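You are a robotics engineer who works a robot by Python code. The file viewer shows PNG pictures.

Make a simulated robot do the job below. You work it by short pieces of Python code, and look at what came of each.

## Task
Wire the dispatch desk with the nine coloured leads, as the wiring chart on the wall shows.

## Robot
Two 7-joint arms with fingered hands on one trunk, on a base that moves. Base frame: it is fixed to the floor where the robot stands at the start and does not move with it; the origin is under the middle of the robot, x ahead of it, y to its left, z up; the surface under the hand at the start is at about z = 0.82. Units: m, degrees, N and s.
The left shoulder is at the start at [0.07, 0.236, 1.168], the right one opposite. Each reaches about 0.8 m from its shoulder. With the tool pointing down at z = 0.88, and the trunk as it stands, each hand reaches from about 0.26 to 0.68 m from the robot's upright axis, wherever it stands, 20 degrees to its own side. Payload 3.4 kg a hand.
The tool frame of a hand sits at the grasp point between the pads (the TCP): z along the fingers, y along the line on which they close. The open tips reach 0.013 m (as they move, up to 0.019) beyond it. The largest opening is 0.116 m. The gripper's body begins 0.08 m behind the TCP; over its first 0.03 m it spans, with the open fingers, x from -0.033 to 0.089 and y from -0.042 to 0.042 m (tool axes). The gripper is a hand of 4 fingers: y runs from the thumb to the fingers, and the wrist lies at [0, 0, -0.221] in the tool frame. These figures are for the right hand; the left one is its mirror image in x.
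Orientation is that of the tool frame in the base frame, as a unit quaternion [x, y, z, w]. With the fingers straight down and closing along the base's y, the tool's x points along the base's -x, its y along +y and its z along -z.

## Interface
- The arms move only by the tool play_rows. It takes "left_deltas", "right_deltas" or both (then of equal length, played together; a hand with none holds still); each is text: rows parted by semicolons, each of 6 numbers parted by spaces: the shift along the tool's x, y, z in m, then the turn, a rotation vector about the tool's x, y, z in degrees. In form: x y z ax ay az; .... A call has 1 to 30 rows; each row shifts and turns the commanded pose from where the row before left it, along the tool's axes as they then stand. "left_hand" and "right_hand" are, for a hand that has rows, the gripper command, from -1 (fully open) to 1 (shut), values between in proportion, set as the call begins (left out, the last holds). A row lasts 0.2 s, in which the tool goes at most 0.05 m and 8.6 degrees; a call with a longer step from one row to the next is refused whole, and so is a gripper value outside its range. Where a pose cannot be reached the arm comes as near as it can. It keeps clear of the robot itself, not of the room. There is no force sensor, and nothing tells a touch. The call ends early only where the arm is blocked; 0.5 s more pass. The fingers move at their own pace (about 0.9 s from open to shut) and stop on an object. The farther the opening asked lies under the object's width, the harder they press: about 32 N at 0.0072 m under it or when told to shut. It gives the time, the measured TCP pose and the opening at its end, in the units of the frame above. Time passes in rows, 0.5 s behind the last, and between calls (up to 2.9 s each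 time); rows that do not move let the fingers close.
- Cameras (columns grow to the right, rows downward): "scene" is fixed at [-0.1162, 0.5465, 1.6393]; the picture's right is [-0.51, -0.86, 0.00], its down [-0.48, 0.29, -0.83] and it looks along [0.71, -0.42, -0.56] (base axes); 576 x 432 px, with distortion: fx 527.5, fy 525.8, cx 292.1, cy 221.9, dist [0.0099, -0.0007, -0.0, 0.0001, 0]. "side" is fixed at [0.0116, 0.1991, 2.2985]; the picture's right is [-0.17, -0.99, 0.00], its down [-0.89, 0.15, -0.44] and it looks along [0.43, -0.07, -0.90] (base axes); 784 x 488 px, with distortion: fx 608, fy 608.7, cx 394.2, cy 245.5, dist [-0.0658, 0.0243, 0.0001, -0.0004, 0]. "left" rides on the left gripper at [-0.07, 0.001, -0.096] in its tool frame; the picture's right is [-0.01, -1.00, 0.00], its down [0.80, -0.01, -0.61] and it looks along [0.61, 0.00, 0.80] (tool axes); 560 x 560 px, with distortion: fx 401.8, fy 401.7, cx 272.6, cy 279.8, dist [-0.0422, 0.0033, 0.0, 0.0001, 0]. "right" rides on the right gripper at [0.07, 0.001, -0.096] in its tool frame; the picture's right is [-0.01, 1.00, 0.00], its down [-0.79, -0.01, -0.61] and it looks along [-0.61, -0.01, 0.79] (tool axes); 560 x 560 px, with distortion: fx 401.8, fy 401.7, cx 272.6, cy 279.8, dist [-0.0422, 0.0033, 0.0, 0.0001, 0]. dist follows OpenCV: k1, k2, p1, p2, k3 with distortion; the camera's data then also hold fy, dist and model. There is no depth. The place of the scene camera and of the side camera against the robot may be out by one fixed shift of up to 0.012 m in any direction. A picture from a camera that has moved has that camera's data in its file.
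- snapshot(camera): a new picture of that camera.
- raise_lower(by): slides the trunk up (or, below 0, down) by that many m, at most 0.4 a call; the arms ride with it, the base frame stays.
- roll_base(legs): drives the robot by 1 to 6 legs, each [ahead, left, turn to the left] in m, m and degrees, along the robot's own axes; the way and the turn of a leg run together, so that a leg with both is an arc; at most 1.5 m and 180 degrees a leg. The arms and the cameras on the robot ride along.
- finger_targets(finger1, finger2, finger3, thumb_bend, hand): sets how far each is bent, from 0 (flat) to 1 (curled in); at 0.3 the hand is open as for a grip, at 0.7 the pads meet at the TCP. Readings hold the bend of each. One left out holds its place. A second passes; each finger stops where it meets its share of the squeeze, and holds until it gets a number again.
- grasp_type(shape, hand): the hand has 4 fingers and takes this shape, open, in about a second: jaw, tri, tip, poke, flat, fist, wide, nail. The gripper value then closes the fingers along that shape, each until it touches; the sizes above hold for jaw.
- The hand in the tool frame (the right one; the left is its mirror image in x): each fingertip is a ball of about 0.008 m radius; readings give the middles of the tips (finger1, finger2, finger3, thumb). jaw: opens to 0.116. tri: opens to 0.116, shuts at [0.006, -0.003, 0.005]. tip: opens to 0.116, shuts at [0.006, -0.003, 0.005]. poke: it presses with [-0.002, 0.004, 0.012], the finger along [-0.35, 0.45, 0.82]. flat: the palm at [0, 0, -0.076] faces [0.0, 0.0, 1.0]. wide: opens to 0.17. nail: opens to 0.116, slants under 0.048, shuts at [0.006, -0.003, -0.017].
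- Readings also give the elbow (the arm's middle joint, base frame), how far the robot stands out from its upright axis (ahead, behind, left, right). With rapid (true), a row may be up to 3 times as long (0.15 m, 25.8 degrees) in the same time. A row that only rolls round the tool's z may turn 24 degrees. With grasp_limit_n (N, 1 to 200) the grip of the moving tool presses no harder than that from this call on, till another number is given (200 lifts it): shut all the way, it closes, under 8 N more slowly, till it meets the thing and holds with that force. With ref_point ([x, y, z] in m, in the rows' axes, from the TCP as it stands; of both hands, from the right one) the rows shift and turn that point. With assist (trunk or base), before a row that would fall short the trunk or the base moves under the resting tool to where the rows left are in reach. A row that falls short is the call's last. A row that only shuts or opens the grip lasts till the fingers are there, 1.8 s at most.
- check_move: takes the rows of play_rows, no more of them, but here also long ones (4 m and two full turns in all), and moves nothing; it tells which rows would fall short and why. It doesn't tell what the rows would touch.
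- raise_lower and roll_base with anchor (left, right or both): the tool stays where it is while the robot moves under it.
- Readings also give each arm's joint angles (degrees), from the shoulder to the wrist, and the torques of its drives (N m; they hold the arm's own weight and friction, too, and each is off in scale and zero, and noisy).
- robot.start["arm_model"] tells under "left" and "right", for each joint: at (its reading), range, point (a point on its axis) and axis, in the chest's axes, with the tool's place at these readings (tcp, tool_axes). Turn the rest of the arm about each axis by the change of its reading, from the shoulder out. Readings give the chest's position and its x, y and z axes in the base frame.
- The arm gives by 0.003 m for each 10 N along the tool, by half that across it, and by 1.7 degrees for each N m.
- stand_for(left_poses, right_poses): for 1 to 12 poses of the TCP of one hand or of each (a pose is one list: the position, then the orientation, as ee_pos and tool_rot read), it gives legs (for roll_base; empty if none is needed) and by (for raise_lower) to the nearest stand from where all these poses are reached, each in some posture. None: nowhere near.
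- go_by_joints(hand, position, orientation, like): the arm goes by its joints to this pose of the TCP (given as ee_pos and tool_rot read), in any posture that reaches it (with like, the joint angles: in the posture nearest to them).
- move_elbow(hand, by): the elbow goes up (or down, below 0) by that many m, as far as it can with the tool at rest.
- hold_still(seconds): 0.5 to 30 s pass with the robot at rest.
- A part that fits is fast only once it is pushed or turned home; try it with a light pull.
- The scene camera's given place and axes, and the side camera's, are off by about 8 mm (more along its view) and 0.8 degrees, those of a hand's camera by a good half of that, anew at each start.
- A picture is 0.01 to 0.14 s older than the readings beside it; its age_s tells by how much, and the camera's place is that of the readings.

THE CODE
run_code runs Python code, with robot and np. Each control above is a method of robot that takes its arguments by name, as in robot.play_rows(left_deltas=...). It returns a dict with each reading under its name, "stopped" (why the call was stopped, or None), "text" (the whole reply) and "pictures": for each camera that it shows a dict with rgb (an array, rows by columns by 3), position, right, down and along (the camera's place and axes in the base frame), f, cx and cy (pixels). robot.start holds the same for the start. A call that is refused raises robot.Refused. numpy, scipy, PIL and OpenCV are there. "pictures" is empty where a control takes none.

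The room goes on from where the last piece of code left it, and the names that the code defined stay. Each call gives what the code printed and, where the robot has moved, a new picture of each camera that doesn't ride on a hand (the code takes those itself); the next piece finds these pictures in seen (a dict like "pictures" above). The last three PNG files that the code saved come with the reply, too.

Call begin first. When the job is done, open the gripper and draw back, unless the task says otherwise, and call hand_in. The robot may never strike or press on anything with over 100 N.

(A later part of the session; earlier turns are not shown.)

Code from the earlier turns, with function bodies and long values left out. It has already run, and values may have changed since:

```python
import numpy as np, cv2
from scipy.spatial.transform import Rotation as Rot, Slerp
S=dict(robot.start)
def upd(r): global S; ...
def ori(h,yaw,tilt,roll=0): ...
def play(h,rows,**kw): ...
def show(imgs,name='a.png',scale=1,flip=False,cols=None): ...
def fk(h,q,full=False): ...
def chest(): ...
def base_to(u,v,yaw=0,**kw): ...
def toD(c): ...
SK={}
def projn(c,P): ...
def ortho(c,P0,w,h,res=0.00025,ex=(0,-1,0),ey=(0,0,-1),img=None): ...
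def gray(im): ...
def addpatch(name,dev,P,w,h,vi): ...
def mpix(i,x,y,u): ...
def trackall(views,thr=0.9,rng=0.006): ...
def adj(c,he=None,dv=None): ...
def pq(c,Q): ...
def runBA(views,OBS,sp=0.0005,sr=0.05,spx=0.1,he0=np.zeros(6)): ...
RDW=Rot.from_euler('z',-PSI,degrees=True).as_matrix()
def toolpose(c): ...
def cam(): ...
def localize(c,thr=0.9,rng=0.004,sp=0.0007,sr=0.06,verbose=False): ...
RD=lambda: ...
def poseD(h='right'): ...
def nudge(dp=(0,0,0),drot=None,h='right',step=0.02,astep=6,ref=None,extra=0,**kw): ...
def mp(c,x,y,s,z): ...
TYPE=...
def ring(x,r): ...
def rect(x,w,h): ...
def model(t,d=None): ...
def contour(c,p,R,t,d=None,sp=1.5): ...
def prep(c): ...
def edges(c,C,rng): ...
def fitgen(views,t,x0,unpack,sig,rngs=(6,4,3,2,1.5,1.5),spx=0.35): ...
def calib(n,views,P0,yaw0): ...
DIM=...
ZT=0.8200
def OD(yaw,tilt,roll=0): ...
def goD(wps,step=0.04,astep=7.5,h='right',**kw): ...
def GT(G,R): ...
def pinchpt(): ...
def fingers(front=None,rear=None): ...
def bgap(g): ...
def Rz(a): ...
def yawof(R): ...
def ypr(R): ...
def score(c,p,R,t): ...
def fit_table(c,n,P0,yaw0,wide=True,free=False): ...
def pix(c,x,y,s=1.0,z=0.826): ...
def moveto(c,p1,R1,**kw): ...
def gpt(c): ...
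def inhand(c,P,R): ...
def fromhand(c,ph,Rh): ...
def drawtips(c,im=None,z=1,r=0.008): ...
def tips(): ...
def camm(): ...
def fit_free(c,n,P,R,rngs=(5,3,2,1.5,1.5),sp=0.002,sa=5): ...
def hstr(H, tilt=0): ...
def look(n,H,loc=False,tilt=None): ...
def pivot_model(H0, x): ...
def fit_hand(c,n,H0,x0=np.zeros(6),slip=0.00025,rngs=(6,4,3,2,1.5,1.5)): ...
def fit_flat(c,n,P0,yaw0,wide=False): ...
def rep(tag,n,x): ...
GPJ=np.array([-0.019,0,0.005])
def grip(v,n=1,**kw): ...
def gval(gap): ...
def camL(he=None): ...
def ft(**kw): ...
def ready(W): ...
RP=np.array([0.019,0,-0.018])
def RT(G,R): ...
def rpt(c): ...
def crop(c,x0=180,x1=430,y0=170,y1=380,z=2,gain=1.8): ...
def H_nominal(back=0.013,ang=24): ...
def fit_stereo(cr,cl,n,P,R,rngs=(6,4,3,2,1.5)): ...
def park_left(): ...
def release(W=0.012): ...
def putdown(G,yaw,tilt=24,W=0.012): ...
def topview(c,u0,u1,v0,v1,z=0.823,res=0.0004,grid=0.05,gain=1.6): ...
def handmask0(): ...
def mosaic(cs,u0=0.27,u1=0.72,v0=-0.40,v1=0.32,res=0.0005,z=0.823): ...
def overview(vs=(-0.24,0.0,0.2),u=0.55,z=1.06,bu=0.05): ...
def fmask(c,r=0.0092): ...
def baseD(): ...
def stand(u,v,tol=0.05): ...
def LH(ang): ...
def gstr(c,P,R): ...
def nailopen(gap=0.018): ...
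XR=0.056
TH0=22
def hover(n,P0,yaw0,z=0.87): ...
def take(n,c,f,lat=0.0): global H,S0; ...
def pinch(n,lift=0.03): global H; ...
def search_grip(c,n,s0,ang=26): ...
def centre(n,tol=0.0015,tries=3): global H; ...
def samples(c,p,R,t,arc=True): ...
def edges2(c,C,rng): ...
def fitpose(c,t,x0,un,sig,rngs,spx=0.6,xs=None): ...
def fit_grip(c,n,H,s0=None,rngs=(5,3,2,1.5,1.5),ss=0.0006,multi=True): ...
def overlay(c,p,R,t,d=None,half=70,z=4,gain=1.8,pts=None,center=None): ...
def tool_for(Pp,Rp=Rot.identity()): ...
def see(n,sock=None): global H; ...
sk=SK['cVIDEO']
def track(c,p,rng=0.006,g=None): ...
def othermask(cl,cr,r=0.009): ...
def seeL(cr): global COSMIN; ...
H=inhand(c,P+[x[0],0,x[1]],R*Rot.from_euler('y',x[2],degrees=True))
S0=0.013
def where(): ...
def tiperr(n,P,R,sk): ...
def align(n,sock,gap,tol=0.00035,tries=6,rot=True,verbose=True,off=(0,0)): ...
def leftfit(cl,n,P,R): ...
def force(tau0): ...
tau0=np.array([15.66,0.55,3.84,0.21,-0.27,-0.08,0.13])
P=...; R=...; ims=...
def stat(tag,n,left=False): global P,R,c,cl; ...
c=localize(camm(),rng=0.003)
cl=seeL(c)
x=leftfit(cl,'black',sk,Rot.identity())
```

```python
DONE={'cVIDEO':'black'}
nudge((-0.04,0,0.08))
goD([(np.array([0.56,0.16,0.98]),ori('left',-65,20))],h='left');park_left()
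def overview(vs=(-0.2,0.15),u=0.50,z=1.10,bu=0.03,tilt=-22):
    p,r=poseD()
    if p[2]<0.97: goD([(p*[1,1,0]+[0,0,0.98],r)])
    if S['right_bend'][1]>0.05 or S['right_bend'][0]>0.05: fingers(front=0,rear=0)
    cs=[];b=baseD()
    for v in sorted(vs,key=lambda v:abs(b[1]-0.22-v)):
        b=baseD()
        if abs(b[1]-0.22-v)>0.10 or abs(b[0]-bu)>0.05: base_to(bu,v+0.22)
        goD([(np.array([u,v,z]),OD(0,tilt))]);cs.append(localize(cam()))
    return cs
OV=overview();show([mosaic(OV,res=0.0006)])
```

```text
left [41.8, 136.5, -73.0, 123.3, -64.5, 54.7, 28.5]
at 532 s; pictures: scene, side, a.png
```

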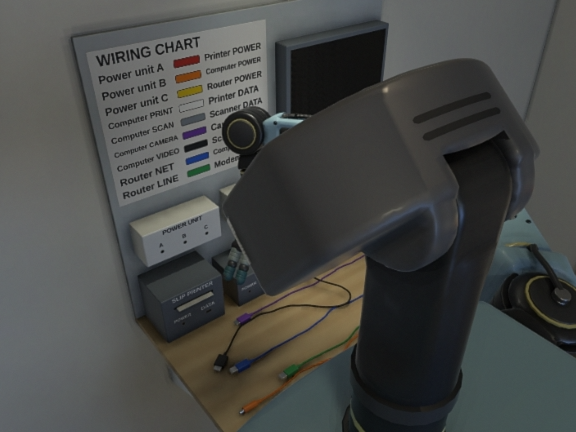

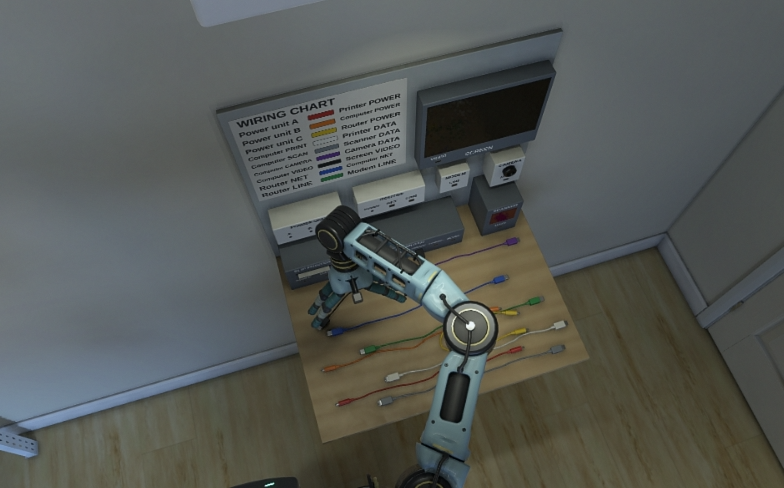

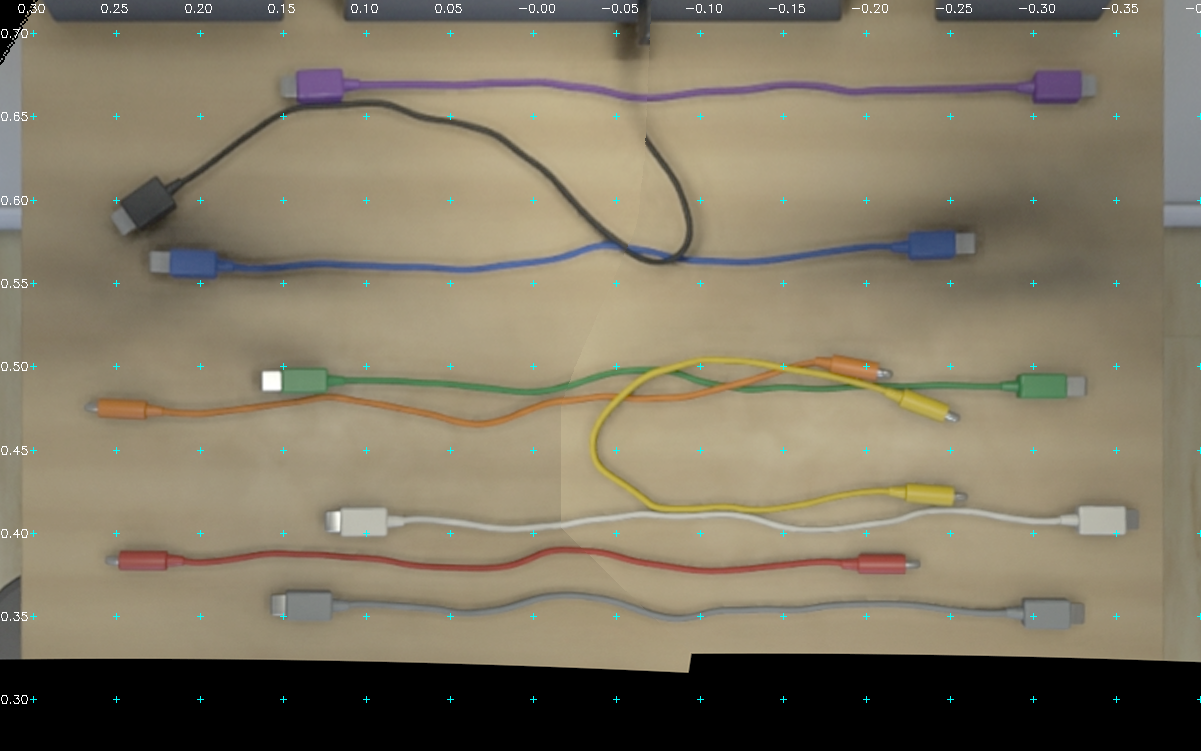

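```python
def hpitch(): return ypr(OD(0,27)*H[1])
def recheck(n,c,sp=0.0005,sa=1.2,rngs=(2.5,2,1.5,1.5)):
    t=TYPE[n];p,r=toolpose(c);Rh=H[1];q=Rh.inv().apply(H[0]-GPJ)
    def un(x):
        R=Rh*Rot.from_rotvec(np.radians(x[3:6]));return p+r.apply(GPJ+R.apply(x[:3])),r*R
    x,info=fitpose(c,t,np.r_[q,0,0,0],un,[0.0002,sp*2,sp,sa if t!='bar' else 0.01,sa,sa],rngs)
    P,R=un(x);P0,R0_=fromhand(c,*H);tl=DIM[t][4]/1000
    info['dtip']=(P+R.apply([tl,0,0])-P0-R0_.apply([tl,0,0]))*1000;return P,R,info
def approach(n,sock,up=0.045,back=0.06,refit=True):
    global H,sk
    sk=SK[sock];t=TYPE[n];tl=DIM[t][4]/1000
    goD([tool_for(sk+[-back,0,up])],step=0.02,astep=6)
    c,P,R=where();g=fit_grip(c,n,H,S0);ims=[overlay(c,*g[:2],t,half=55,z=4)]
    print('high',gstr(c,*fromhand(c,*H)),'->',gstr(c,*g[:2]),round(g[2]['inl'],2),g[2]['N'],g[2]['narc'],'q',S['right_joint angles'])
    if refit and g[2]['inl']>0.85 and g[2]['N']>30: H=inhand(c,*g[:2])
    goD([tool_for(sk+[-tl-0.022,0,0.004])],step=0.015,astep=6)
    c,P,R=align(n,sock,tl+0.012,tol=0.0006,tries=3)
    g=recheck(n,c);print('near dtip',g[2]['dtip'].round(2),gstr(c,*g[:2]),round(g[2]['inl'],2),g[2]['N'],g[2]['narc'])
    ims.append(overlay(c,P,R,t,half=55,z=4));ims.append(cv2.resize(c['rgb'][::-1,::-1],(440,440),interpolation=cv2.INTER_AREA))
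    return ims,c,g
def push(n,sock,off=(0,0),Fmax=15):
    global tau0,sk,c,P,R
    sk=SK[sock]+[0,off[0],off[1]];t=TYPE[n];tl=DIM[t][4]/1000
    c,P,R=align(n,sock,tl+0.0055,tol=0.0005,off=off);taus=[]
    for k in range(2):
        e=tiperr(n,P,R,sk);nudge((0.0015,-0.6*e[1],-0.6*e[2]));c,P,R=where();taus.append(S['right_joint torques'])
    tau0=np.mean(taus,0)
    c,P,R=align(n,sock,sk[0]-P[0],tol=0.0004,rot=False,tries=4,off=off,verbose=False)
    log=[];last=sk[0]-P[0];stall=0;ok=False
    for k in range(22):
        e=tiperr(n,P,R,sk);gap=sk[0]-P[0];g=0.6 if gap>tl-0.002 else 0.3
        nudge((0.0016 if gap>tl-0.002 else 0.002,-g*e[1],-g*e[2]));c,P,R=where();F=force(tau0);gap=sk[0]-P[0];e=tiperr(n,P,R,sk)*1000
        log.append('%.1f(%.1f,%.1f)F%.0f'%(gap*1000,e[1],e[2],F[0]))
        stall=stall+1 if last-gap<0.0005 else 0;last=gap
        if gap>tl-0.0025 and F[0]>7.5: print('BLOCKED at the mouth');break
        if gap<0.0012 and F[0]>9.5 and stall>=2: ok=True;break
        if F[0]>Fmax or gap<-0.004: break
    print(' '.join(log),'OK' if ok else 'NOT SURE');return ok
def ease(n,Ft,step=0.002,nmax=12):
    global c,P,R
    log=[]
    F=force(tau0);sg=np.sign(Ft-F[0])
    for k in range(nmax):
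        nudge((sg*step,0,0));c,P,R=where();F=force(tau0);log.append('%.1f/F%.0f'%((sk[0]-P[0])*1000,F[0]))
        if sg*(F[0]-Ft)>-0.7 or sk[0]-P[0]>0.004: break
    print(' '.join(log));return sk[0]-P[0]
def seated(n,sock,c):
    t=TYPE[n];s=SK[sock];c['mask']=fmask(c)
    res=[fitpose(c,t,np.zeros(2),lambda x:(s+[x[0],0,0],Rot.from_euler('y',x[1],degrees=True)),[0.004,1.0],(3,2,1.5),xs=[d,0]) for d in (0,-0.003)]
    x,info=max(res,key=lambda r:r[1]['N']);print(sock,n,'out by mm',round(-x[0]*1000,2),'inl',round(info['inl'],2),info['N'],'labels',c['n']);return x[0]
def finish(n,sock,pull=True):
    W=DIM[TYPE[n]][1]/1000;g0=sk[0]-P[0]
    if pull:
        g1=ease(n,-2.5);print('pull gave mm',round((g1-g0)*1000,1))
        if g1-g0>0.0032: print('NOT HOLDING');return [overlay(c,P,R,TYPE[n],half=55,z=4)]
        ease(n,3.0)
    else: ease(n,2.0)
    release(W);nudge((-0.012,0,0.035),step=0.012)
    c2=localize(camm(),rng=0.003);x=seated(n,sock,c2);DONE[sock]=n
    ims=[overlay(c2,SK[sock],Rot.identity(),TYPE[n],half=55,z=4),cv2.resize(c2['rgb'][::-1,::-1],(440,440),interpolation=cv2.INTER_AREA)]
    nudge((-0.04,0,0.04));return ims
def settle(n):
    W=DIM[TYPE[n]][1]/1000;b=bgap(W+0.0015);ft(finger2=b,finger3=b);return centre(n,tries=1)
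def take(n,c,f,lat=0.0,zr=0.0075):
    global H,S0
    t=TYPE[n];W=DIM[t][1]/1000;ims=[overlay(c,f[0],f[1],t,half=70,z=3)]
    G=f[0]+f[1].apply([-XR,lat,0]);moveto(c,*RT([G[0],G[1],ZT+0.026],OD(yawof(f[1]),TH0)),step=0.012)
    c=camm();f2=fit_flat(c,n,f[0],yawof(f[1]));d=f[1].inv().apply(f2[0]-f[0]);P=f[0]+f[1].apply([d[0]*0.3,d[1],0]);R=f2[1]
    G=P+R.apply([-XR,lat,0]);moveto(c,*RT([G[0],G[1],ZT+zr],OD(yawof(R),TH0)),step=0.008)
    c=camm();xr=[-R.inv().apply(rpt(c)-P)[0]]
    grip(1,n=3,grasp_limit_n=8);c=camm();xr.append(-R.inv().apply(rpt(c)-P)[0]);zr=rpt(c)[2]
    nudge((0,0,0.018),step=0.006)
    play('right',[[0]*6],grasp_limit_n=200)
    ft(finger2=0.45,finger3=0.45);b=bgap(W+0.02);ft(finger2=b,finger3=b)
    c=camm();ims.append(crop(c,200,410,170,380));R9=OD(yawof(R),9)
    p1=rpt(c)-R9.apply(RP);p1[2]+=ZT+0.0098-(p1+R9.apply(GPJ))[2]
    moveto(c,p1,R9,step=0.006)
    S0=float(np.mean(xr))-0.0443;print('xr',np.round(xr,4),'zr',round(zr,4))
    ims+=centre(n,tries=1);return ims
stand(0.15,-0.05)
c,f=hover('blue',[0.573,-0.253],-89)
assert f[2]['inl']>0.8
ims=take('blue',c,f);show(ims)
```

```text
hover [ 0.5737 -0.2541  0.8264] -87.7 inl 0.95 q [87.3, 24.3, -121.8, 96.4, 76.9, -78.9, 76.1]
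xr [0.0554 0.0579] zr 0.8295
centre q [12.3 -9.3  0.8] ypr(27) [-12.1   0.1   4.2] lat -9.1 0.96 91 z 0.8304
at 551 s; pictures: scene, side, a.png
```

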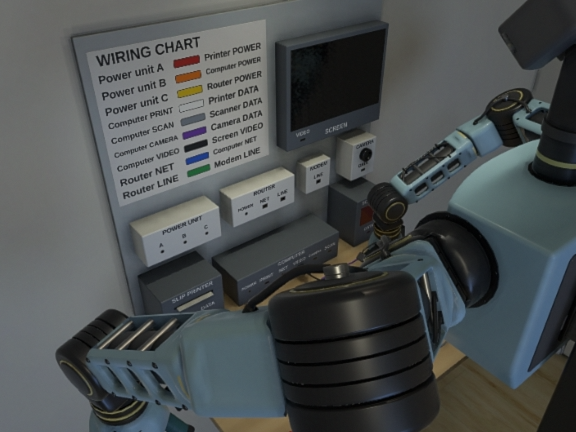

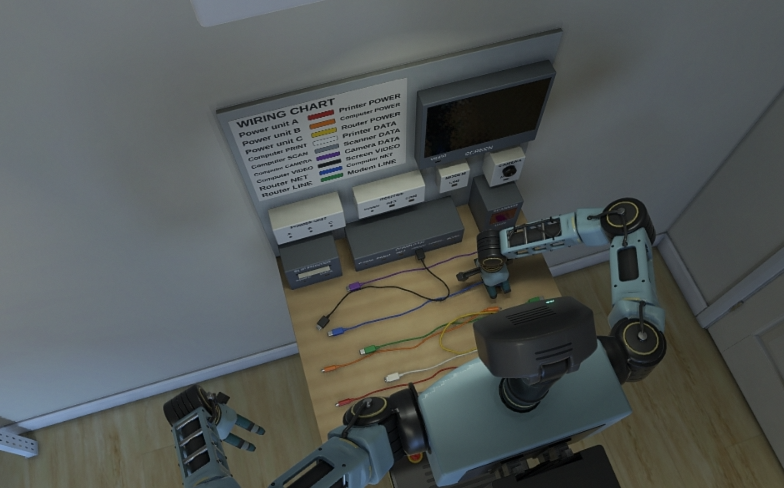

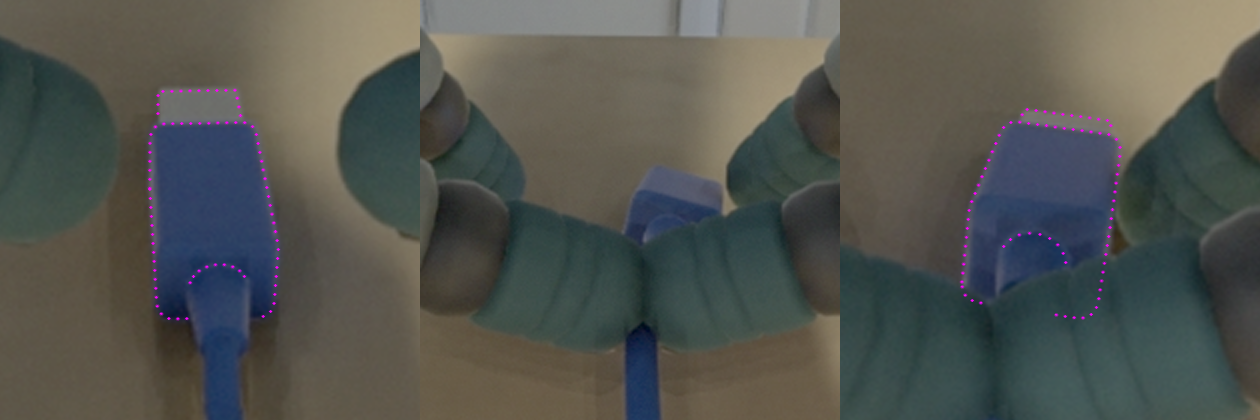

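```python
ims=settle('blue');ims+=pinch('blue')
goD([GT([0.53,-0.235,0.865],OD(-85,10)),GT([0.52,-0.19,0.93],OD(-65,15))],step=0.02)
base_to(0.17,0.13)
a,c,g=approach('blue','cNET');show(ims+a,cols=3)
```

```text
centre q [12.3 -1.6  0.1] ypr(27) [ 0.9 -0.2 -0.1] lat -1.6 0.97 95 z 0.8304
held q [12.4 -0.2 -1.3] ypr(27) [ 2.2  2.7 -0.8] 0.96 66 [[19.2, 6.6, -17.5], [-18.9, 12.7, 5.9], [-19.3, -13.7, 5.9], [18.6, -5.0, -17.4]]
high q [12.4 -0.2 -1.3] ypr(27) [ 2.2  2.7 -0.8] -> q [12.3 -0.4 -1.3] ypr(27) [ 1.7  3.6 -0. ] 0.93 62 19 q [91.1, 39.1, -126.8, 121.3, 36.1, -62.5, 16.6]
align 3 n 8 gap 23.9 tip err [-0.05 -0.36] ang [ 0.3 -0.2  0.1]
near dtip [0.01 0.06 0.11] q [12.3 -0.4 -1.2] ypr(27) [ 1.8  3.4 -0.2] 0.96 65 16
at 564 s; pictures: scene, side, a.png
```

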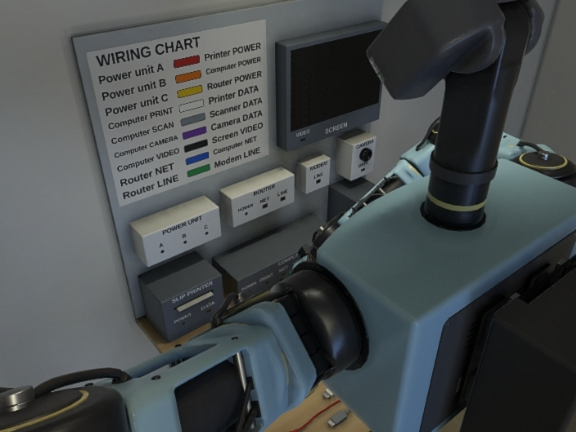

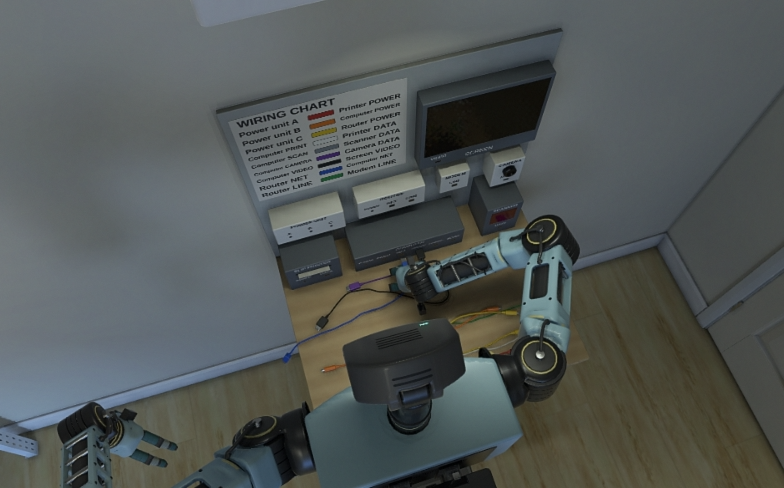

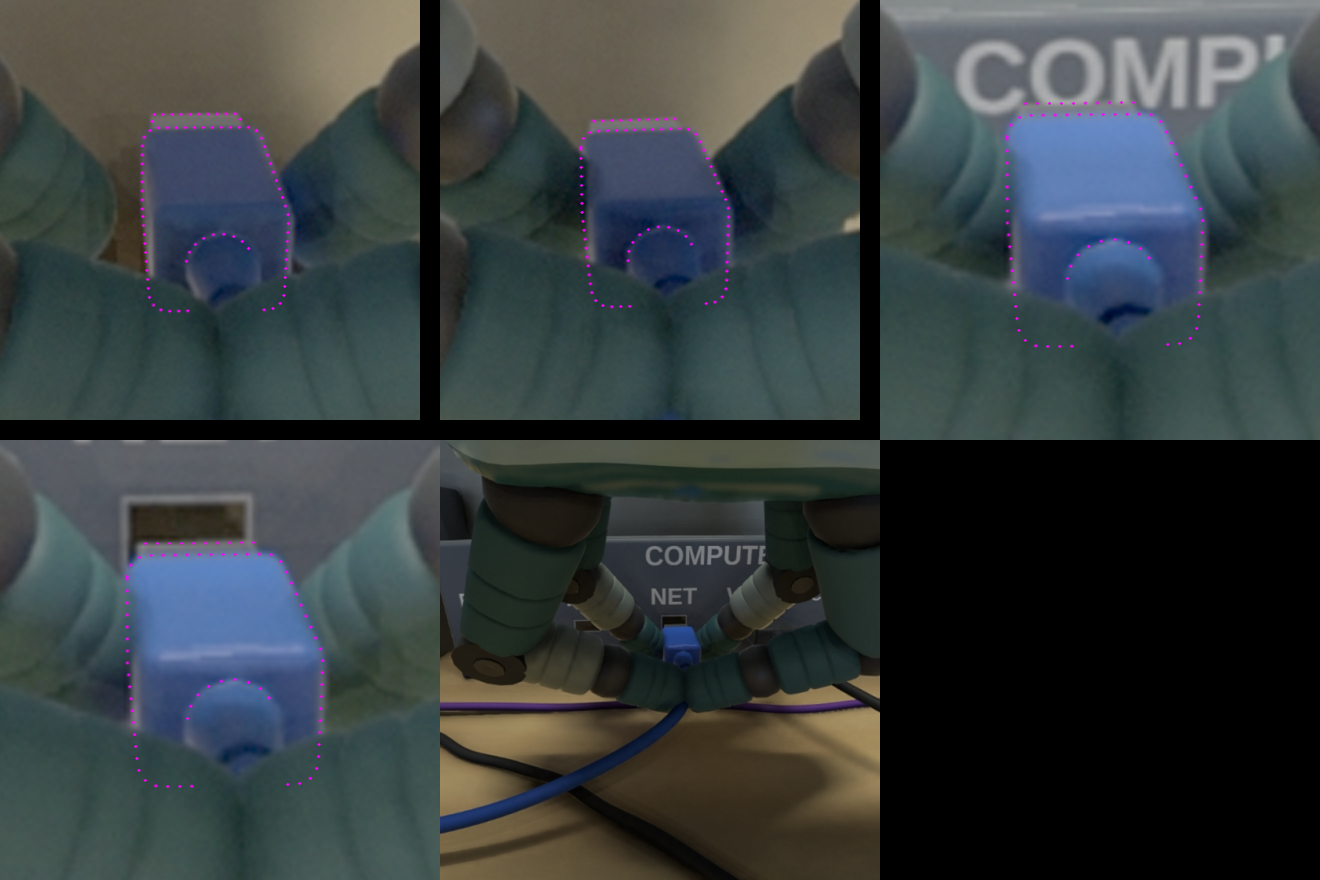

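```python
ok=push('blue','cNET')
ims=finish('blue','cNET') if ok else [overlay(c,P,R,'rj',half=55,z=4)]
show(ims)
```

```text
align 1 n 7 gap 18.0 tip err [ 0.18 -0.33] ang [ 0.3 -0.1 -0. ]
12.9(-0.3,-0.3)F-1 11.1(0.5,0.5)F0 10.1(0.1,0.1)F0 9.2(0.3,-0.5)F2 8.0(0.2,-0.0)F1 5.0(-0.0,-0.3)F3 4.4(-0.2,0.2)F5 3.7(-0.1,-0.2)F6 2.8(-0.1,0.5)F7 -0.6(-0.2,0.5)F5 -1.7(-0.2,0.4)F8 -2.0(0.1,0.2)F7 -2.6(0.3,0.3)F9 -3.2(0.6,0.1)F11 -3.3(0.7,0.1)F13 -3.4(0.8,0.1)F15 OK
-3.5/F13 -3.3/F11 -3.1/F9 -3.0/F7 -2.9/F4 -2.6/F2 -2.2/F-0 -1.5/F-3
pull gave mm 1.9
-1.7/F-1 -2.3/F3
cNET blue out by mm -0.61 inl 0.95 121 labels 8
at 585 s; pictures: scene, side, a.png
```

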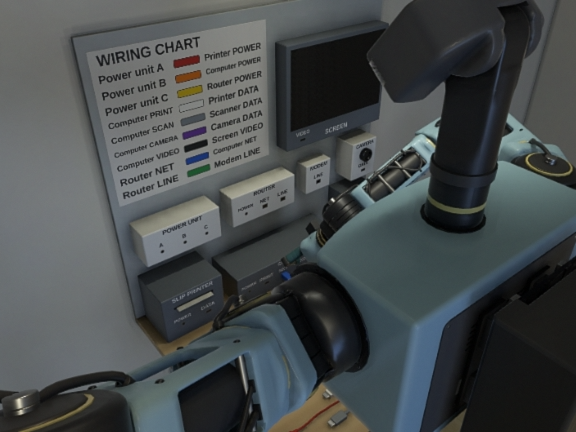

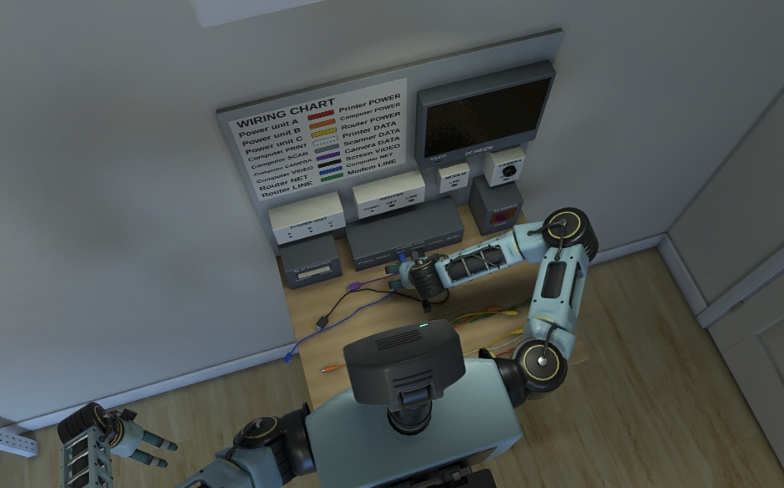

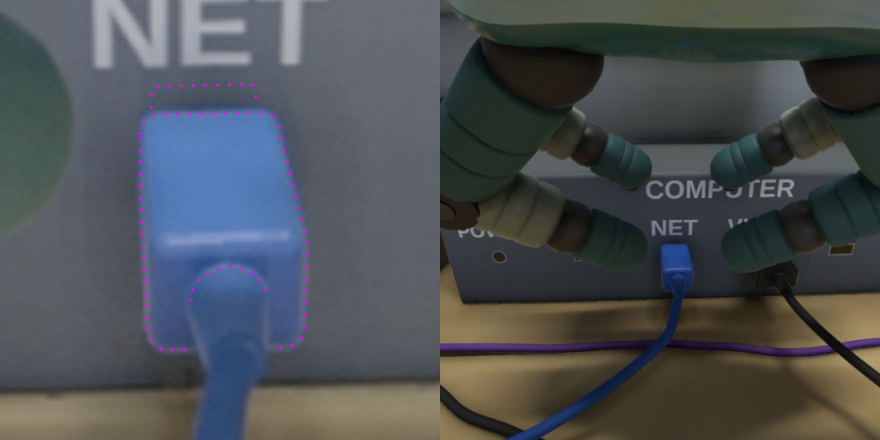

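```python
XR=0.0585;XOFF=0.0455
OV=overview(vs=(0.16,),u=0.54,z=1.03,bu=0.10);show([mosaic(OV,0.43,0.72,-0.08,0.40,res=0.0005)])
```

```text
at 593 s; pictures: scene, side, a.png
```

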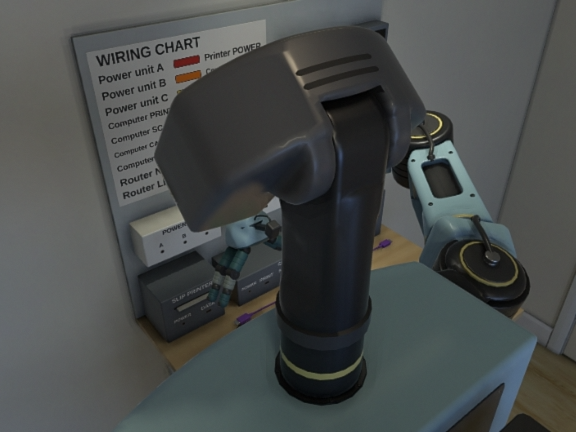

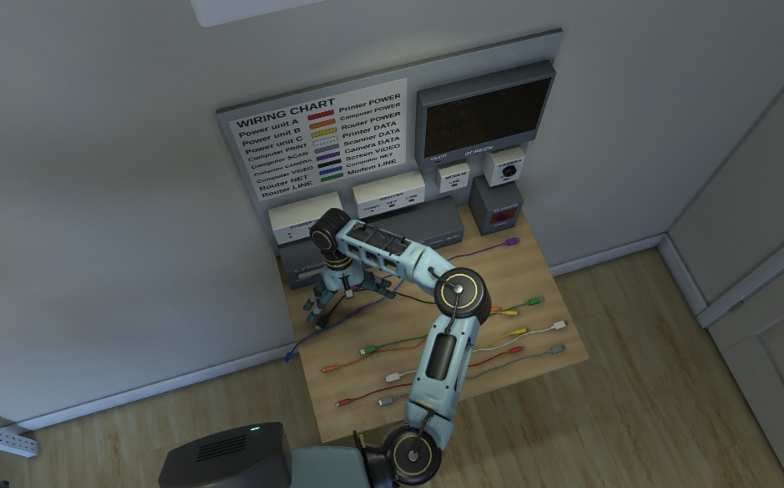

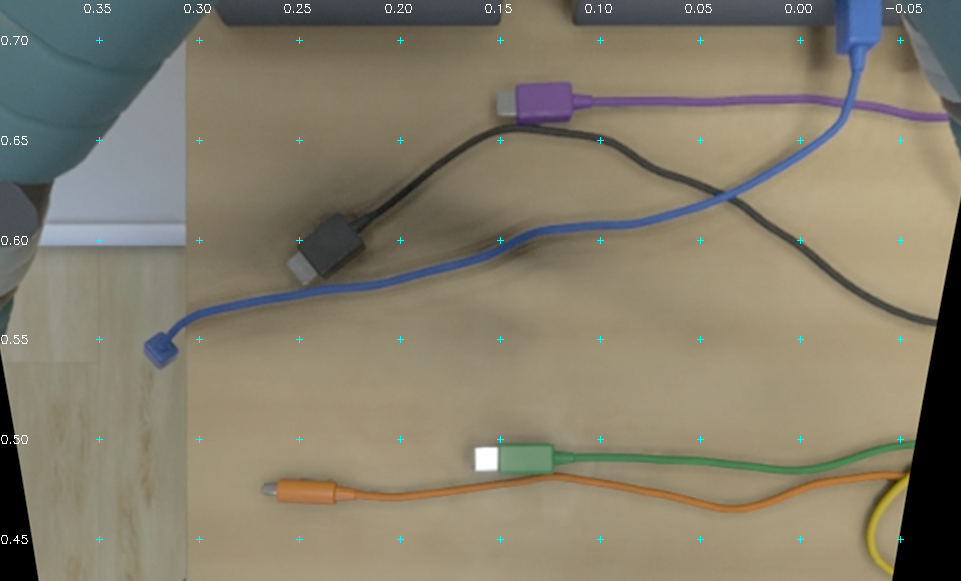

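```python
stand(0.12,0.42)
nailopen(0.022)
goD([RT([0.566,0.281,0.93],OD(60,5)),RT([0.566,0.281,0.85],OD(100,5))]);print(S['right_joint angles'])
c=camm();ims=[crop(c)]
moveto(c,*RT([0.566,0.281,ZT+0.0075],OD(100,5)),step=0.008);c=camm();ims.append(crop(c));print(rpt(c))
grip(1,n=3,grasp_limit_n=10)
nudge((0,0,0.02),step=0.008);c=camm();ims.append(crop(c))
show(ims)
```

```text
[81.4, 24.0, -114.8, 85.2, 87.1, -57.2, -127.3]
[0.5657 0.2803 0.8295]
at 603 s; pictures: scene, side, a.png
```

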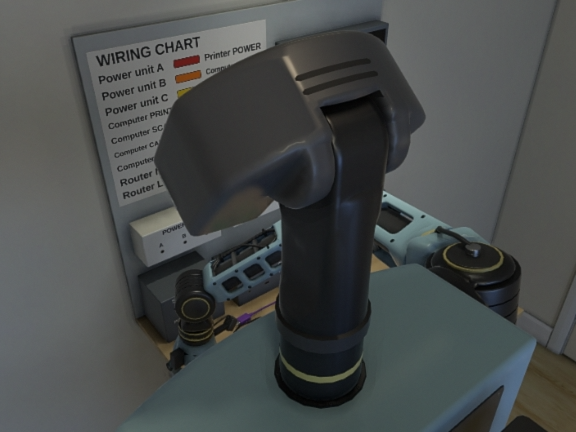

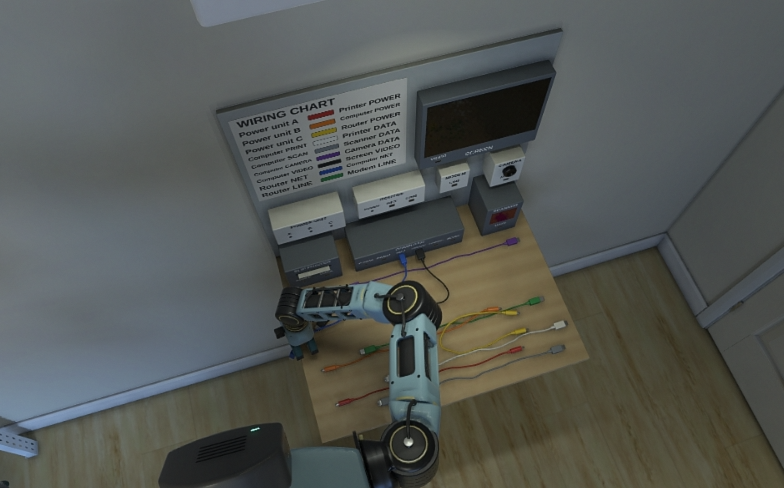

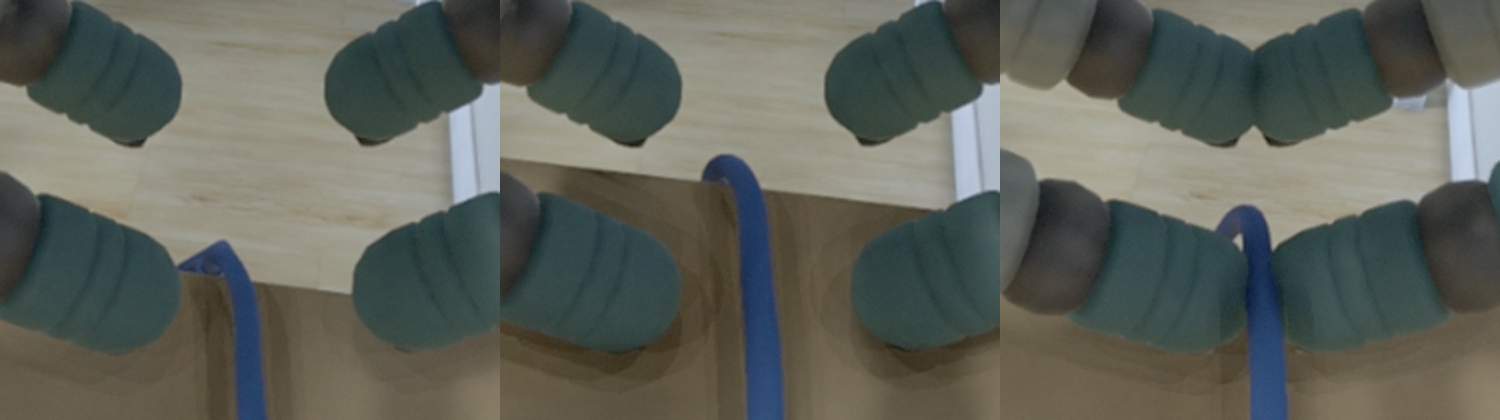

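```python
print(tips())
goD([RT([0.565,0.268,0.90],OD(100,5)),RT([0.565,0.25,0.945],OD(100,5))],step=0.012)
a=camm()['rgb'][::-1,::-1]
goD([RT([0.545,0.17,0.945],OD(95,5))],step=0.012);upd(robot.hold_still(seconds=1.5))
show([a,camm()['rgb'][::-1,::-1]])
```

```text
[[19.6, 8.9, -16.4], [-18.7, 5.0, -16.9], [-19.7, -4.4, -17.4], [19.3, -6.3, -16.8]]
at 609 s; pictures: scene, side, a.png
```

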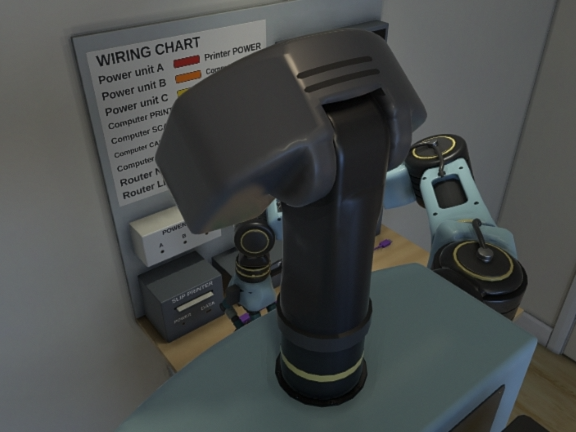

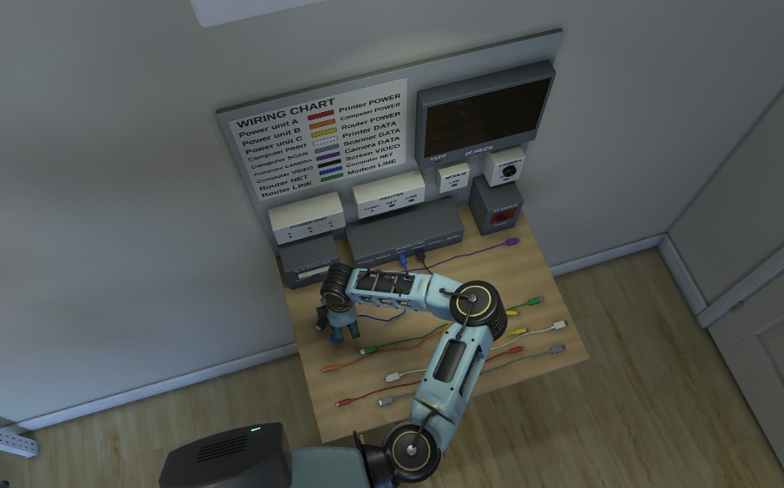

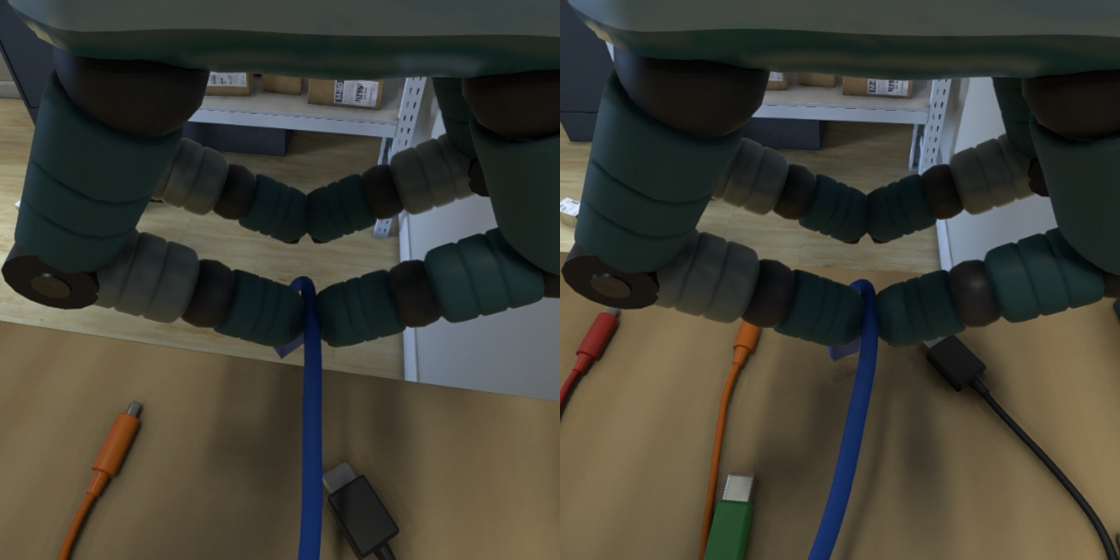

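```python
goD([RT([0.54,v,z],OD(92,5)) for v,z in [(0.21,0.94),(0.205,0.915),(0.18,0.885),(0.155,0.855),(0.145,0.833)]],step=0.008)
grip(gval(0.018),n=2,grasp_limit_n=200);nudge((0,0,0.05))
a=camm()
OV=overview(vs=(0.16,),u=0.54,z=1.03,bu=0.10);show([mosaic(OV,0.43,0.72,-0.08,0.33,res=0.0005),a['rgb'][::-1,::-1]])
```

```text
at 624 s; pictures: scene, side, a.png
```

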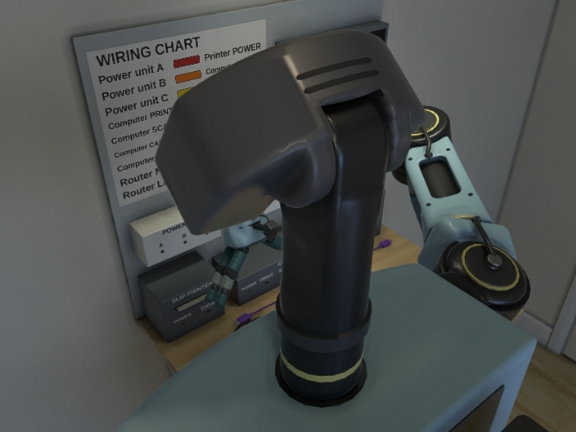

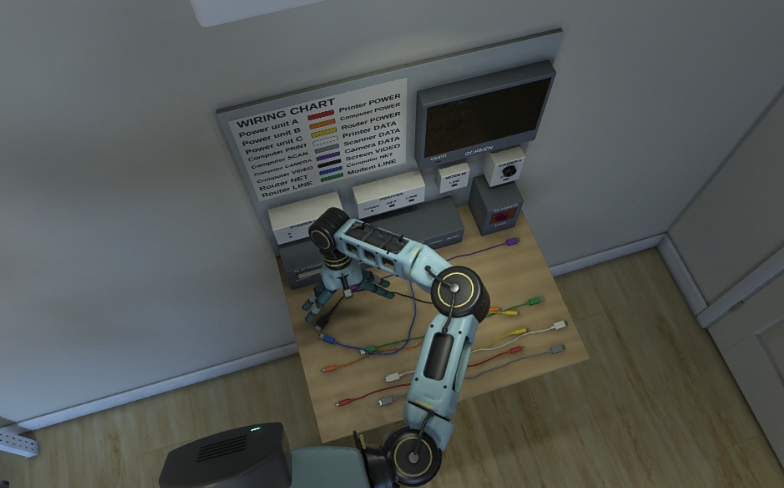

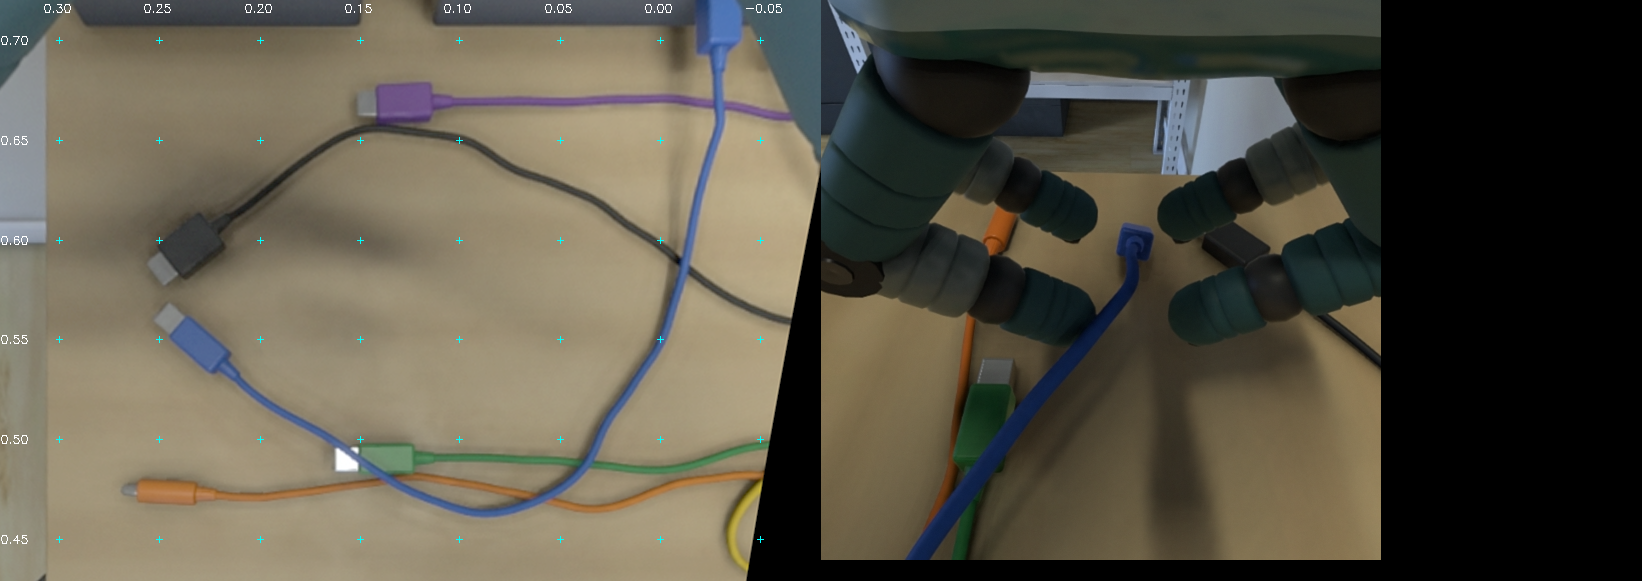

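```python
def take(n,c,f,lat=0.0,zr=0.0075):
    global H,S0
    t=TYPE[n];W=DIM[t][1]/1000;ims=[overlay(c,f[0],f[1],t,half=70,z=3)]
    G=f[0]+f[1].apply([-XR,lat,0]);moveto(c,*RT([G[0],G[1],ZT+0.026],OD(yawof(f[1]),TH0)),step=0.012)
    c=camm();f2=fit_flat(c,n,f[0],yawof(f[1]));d=f[1].inv().apply(f2[0]-f[0]);P=f[0]+f[1].apply([d[0]*0.3,d[1],0]);R=f2[1]
    G=P+R.apply([-XR,lat,0]);moveto(c,*RT([G[0],G[1],ZT+zr],OD(yawof(R),TH0)),step=0.008)
    c=camm();xr=[-R.inv().apply(rpt(c)-P)[0]]
    grip(1,n=3,grasp_limit_n=8);c=camm();xr.append(-R.inv().apply(rpt(c)-P)[0]);zr=rpt(c)[2]
    nudge((0,0,0.018),step=0.006)
    play('right',[[0]*6],grasp_limit_n=200)
    ft(finger2=0.45,finger3=0.45);b=bgap(W+0.022);ft(finger2=b,finger3=b)
    c=camm();ims.append(crop(c,200,410,170,380));R9=OD(yawof(R),9)
    p1=rpt(c)-R9.apply(RP);p1[2]+=ZT+0.0098-(p1+R9.apply(GPJ))[2]
    moveto(c,p1,R9,step=0.006)
    S0=float(np.mean(xr))-XOFF;print('xr',np.round(xr,4),'zr',round(zr,4))
    ims+=centre(n,tries=1);return ims
def raise_hand(z=0.97):
    p,r=poseD()
    if p[2]<z-0.005: goD([(p*[1,1,0]+[0,0,z],r)])
goD([(np.array([0.52,0.2,1.0]),OD(0,10))])
base_to(-0.06,-0.08)
c,f=hover('grey',[0.352,-0.322],-91)
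assert f[2]['inl']>0.75
ims=take('grey',c,f);ims+=settle('grey');show(ims)
```

```text
hover [ 0.3533 -0.3212  0.8248] -90.8 inl 0.97 q [87.6, 30.9, -122.9, 101.2, 74.3, -78.4, 76.8]
xr [0.0585 0.0601] zr 0.8301
centre q [14.1 -2.6  1. ] ypr(27) [-6.4 -0.6  1.8] lat -2.7 0.98 102 z 0.8291
centre q [14.  -0.6  0.8] ypr(27) [-2.6 -0.4 -0.5] lat -0.6 0.98 82 z 0.8293
at 646 s; pictures: scene, side, a.png
```

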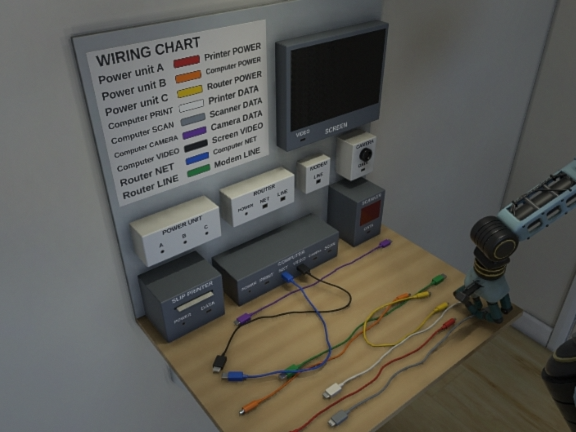

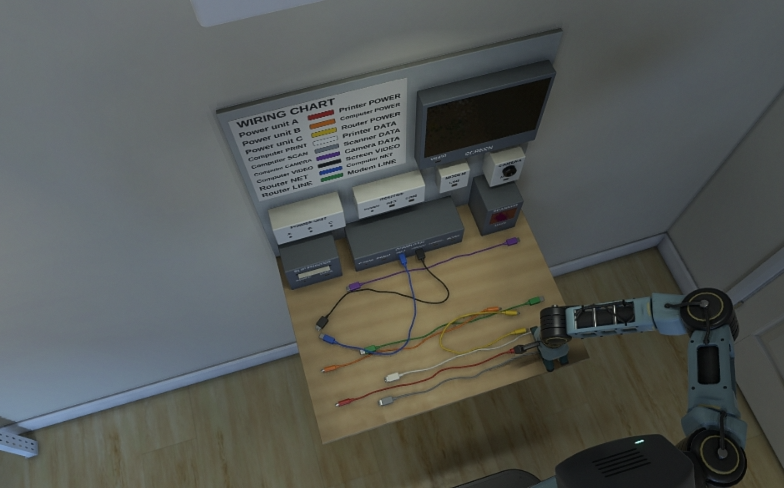

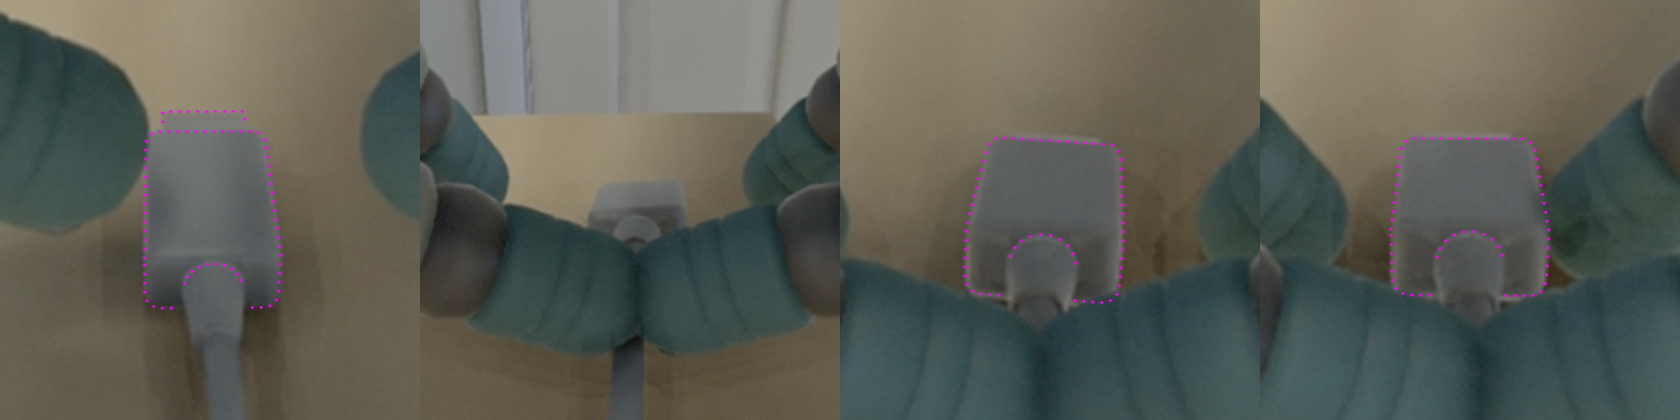

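```python
ims=pinch('grey')
goD([GT([0.355,-0.42,0.92],OD(-90,15)),GT([0.36,-0.50,1.01],OD(-85,15))],step=0.015)
c,g=see('grey');print(gstr(c,*g[:2]),g[2]['inl'],g[2]['N']);ims.append(overlay(c,*g[:2],'usb',z=3))
goD([GT([0.45,-0.45,1.05],OD(-55,15))],step=0.015)
base_to(0.06,-0.04);print(pinchpt())
goD([GT([0.60,-0.32,1.02],OD(-20,20))],step=0.015)
base_to(0.17,-0.10,anchor='right');print(pinchpt(),S['right_joint angles'])
show(ims)
```

```text
held q [13.8  3.  -0.5] ypr(27) [ 0.5  1.8 -1.6] 0.93 50 [[19.1, 7.0, -17.0], [-18.9, 16.3, 6.8], [-19.7, -12.2, 6.5], [18.8, -5.1, -17.2]]
q [13.8  3.  -0.6] ypr(27) [ 0.7  2.3 -1.4] 0.9615384615384616 50
[ 0.5721 -0.4099  1.0517]
[ 0.6005 -0.3173  1.0182] [105.4, 59.8, -113.1, 135.2, 67.9, -79.6, 7.6]
at 662 s; pictures: scene, side, a.png
```

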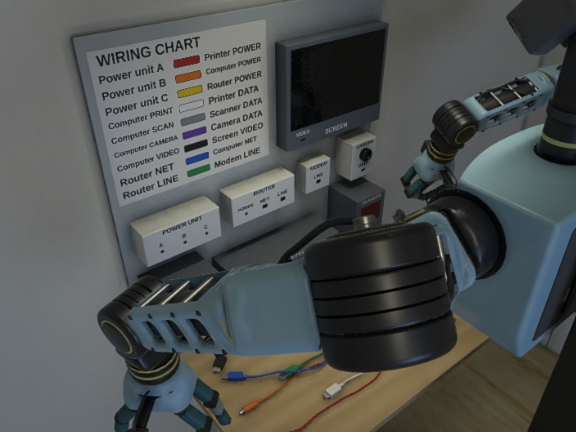

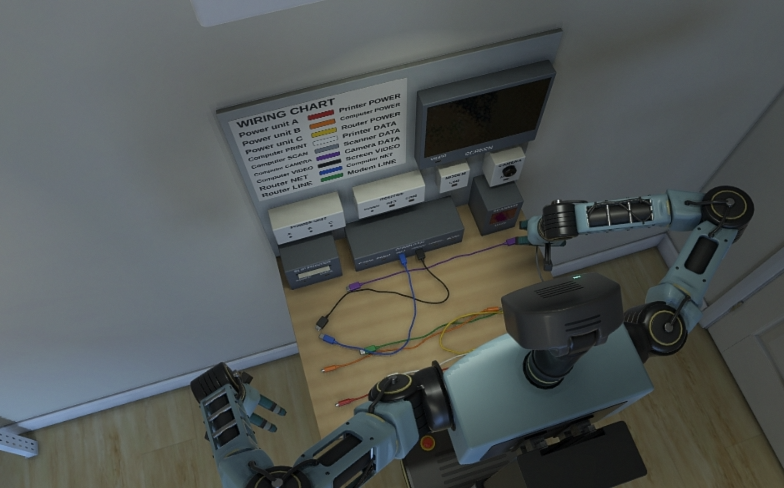

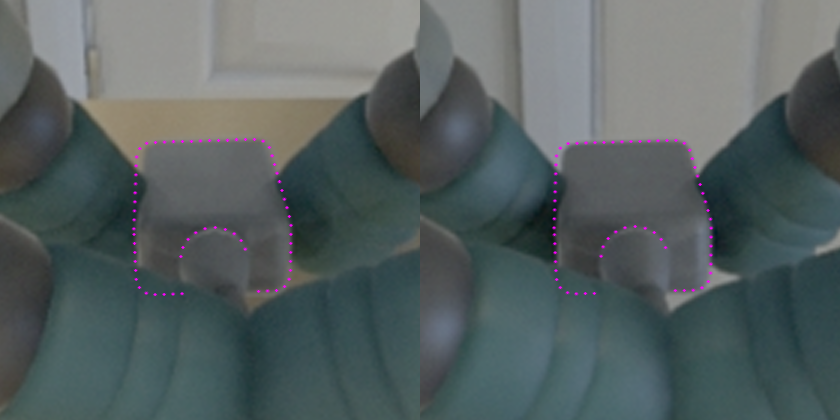

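```python
goD([GT([0.62,-0.295,0.96],OD(0,27))],step=0.015)
c=camm();g=fit_grip(c,'grey',H,S0,ss=0.004);print('free depth',gstr(c,*g[:2]),g[2]['inl'],g[2]['N'],g[2]['sd']);a0=overlay(c,*g[:2],'usb',half=55,z=4)
a,c,g=approach('grey','scanner');show([a0]+a)
```

```text
free depth q [14.8  3.  -0.7] ypr(27) [ 0.8  3.5 -1.4] 0.8113207547169812 43 [0.0028 0.0002 0.0009 1.1934 0.5596 0.6698]
high q [13.8  3.  -0.6] ypr(27) [ 0.7  2.3 -1.4] -> q [13.8  3.  -0.7] ypr(27) [ 1.5  2.4 -1.3] 0.94 49 19 q [85.7, 54.2, -122.5, 124.2, 32.0, -58.7, 4.0]
align 1 n 5 gap 21.6 tip err [-0.21 -0.16] ang [ 0.1 -0.   0.2]
near dtip [ 0.   -0.02  0.01] q [13.8  3.  -0.6] ypr(27) [ 1.4  2.5 -1.1] 0.87 45 14
at 667 s; pictures: scene, side, a.png
```

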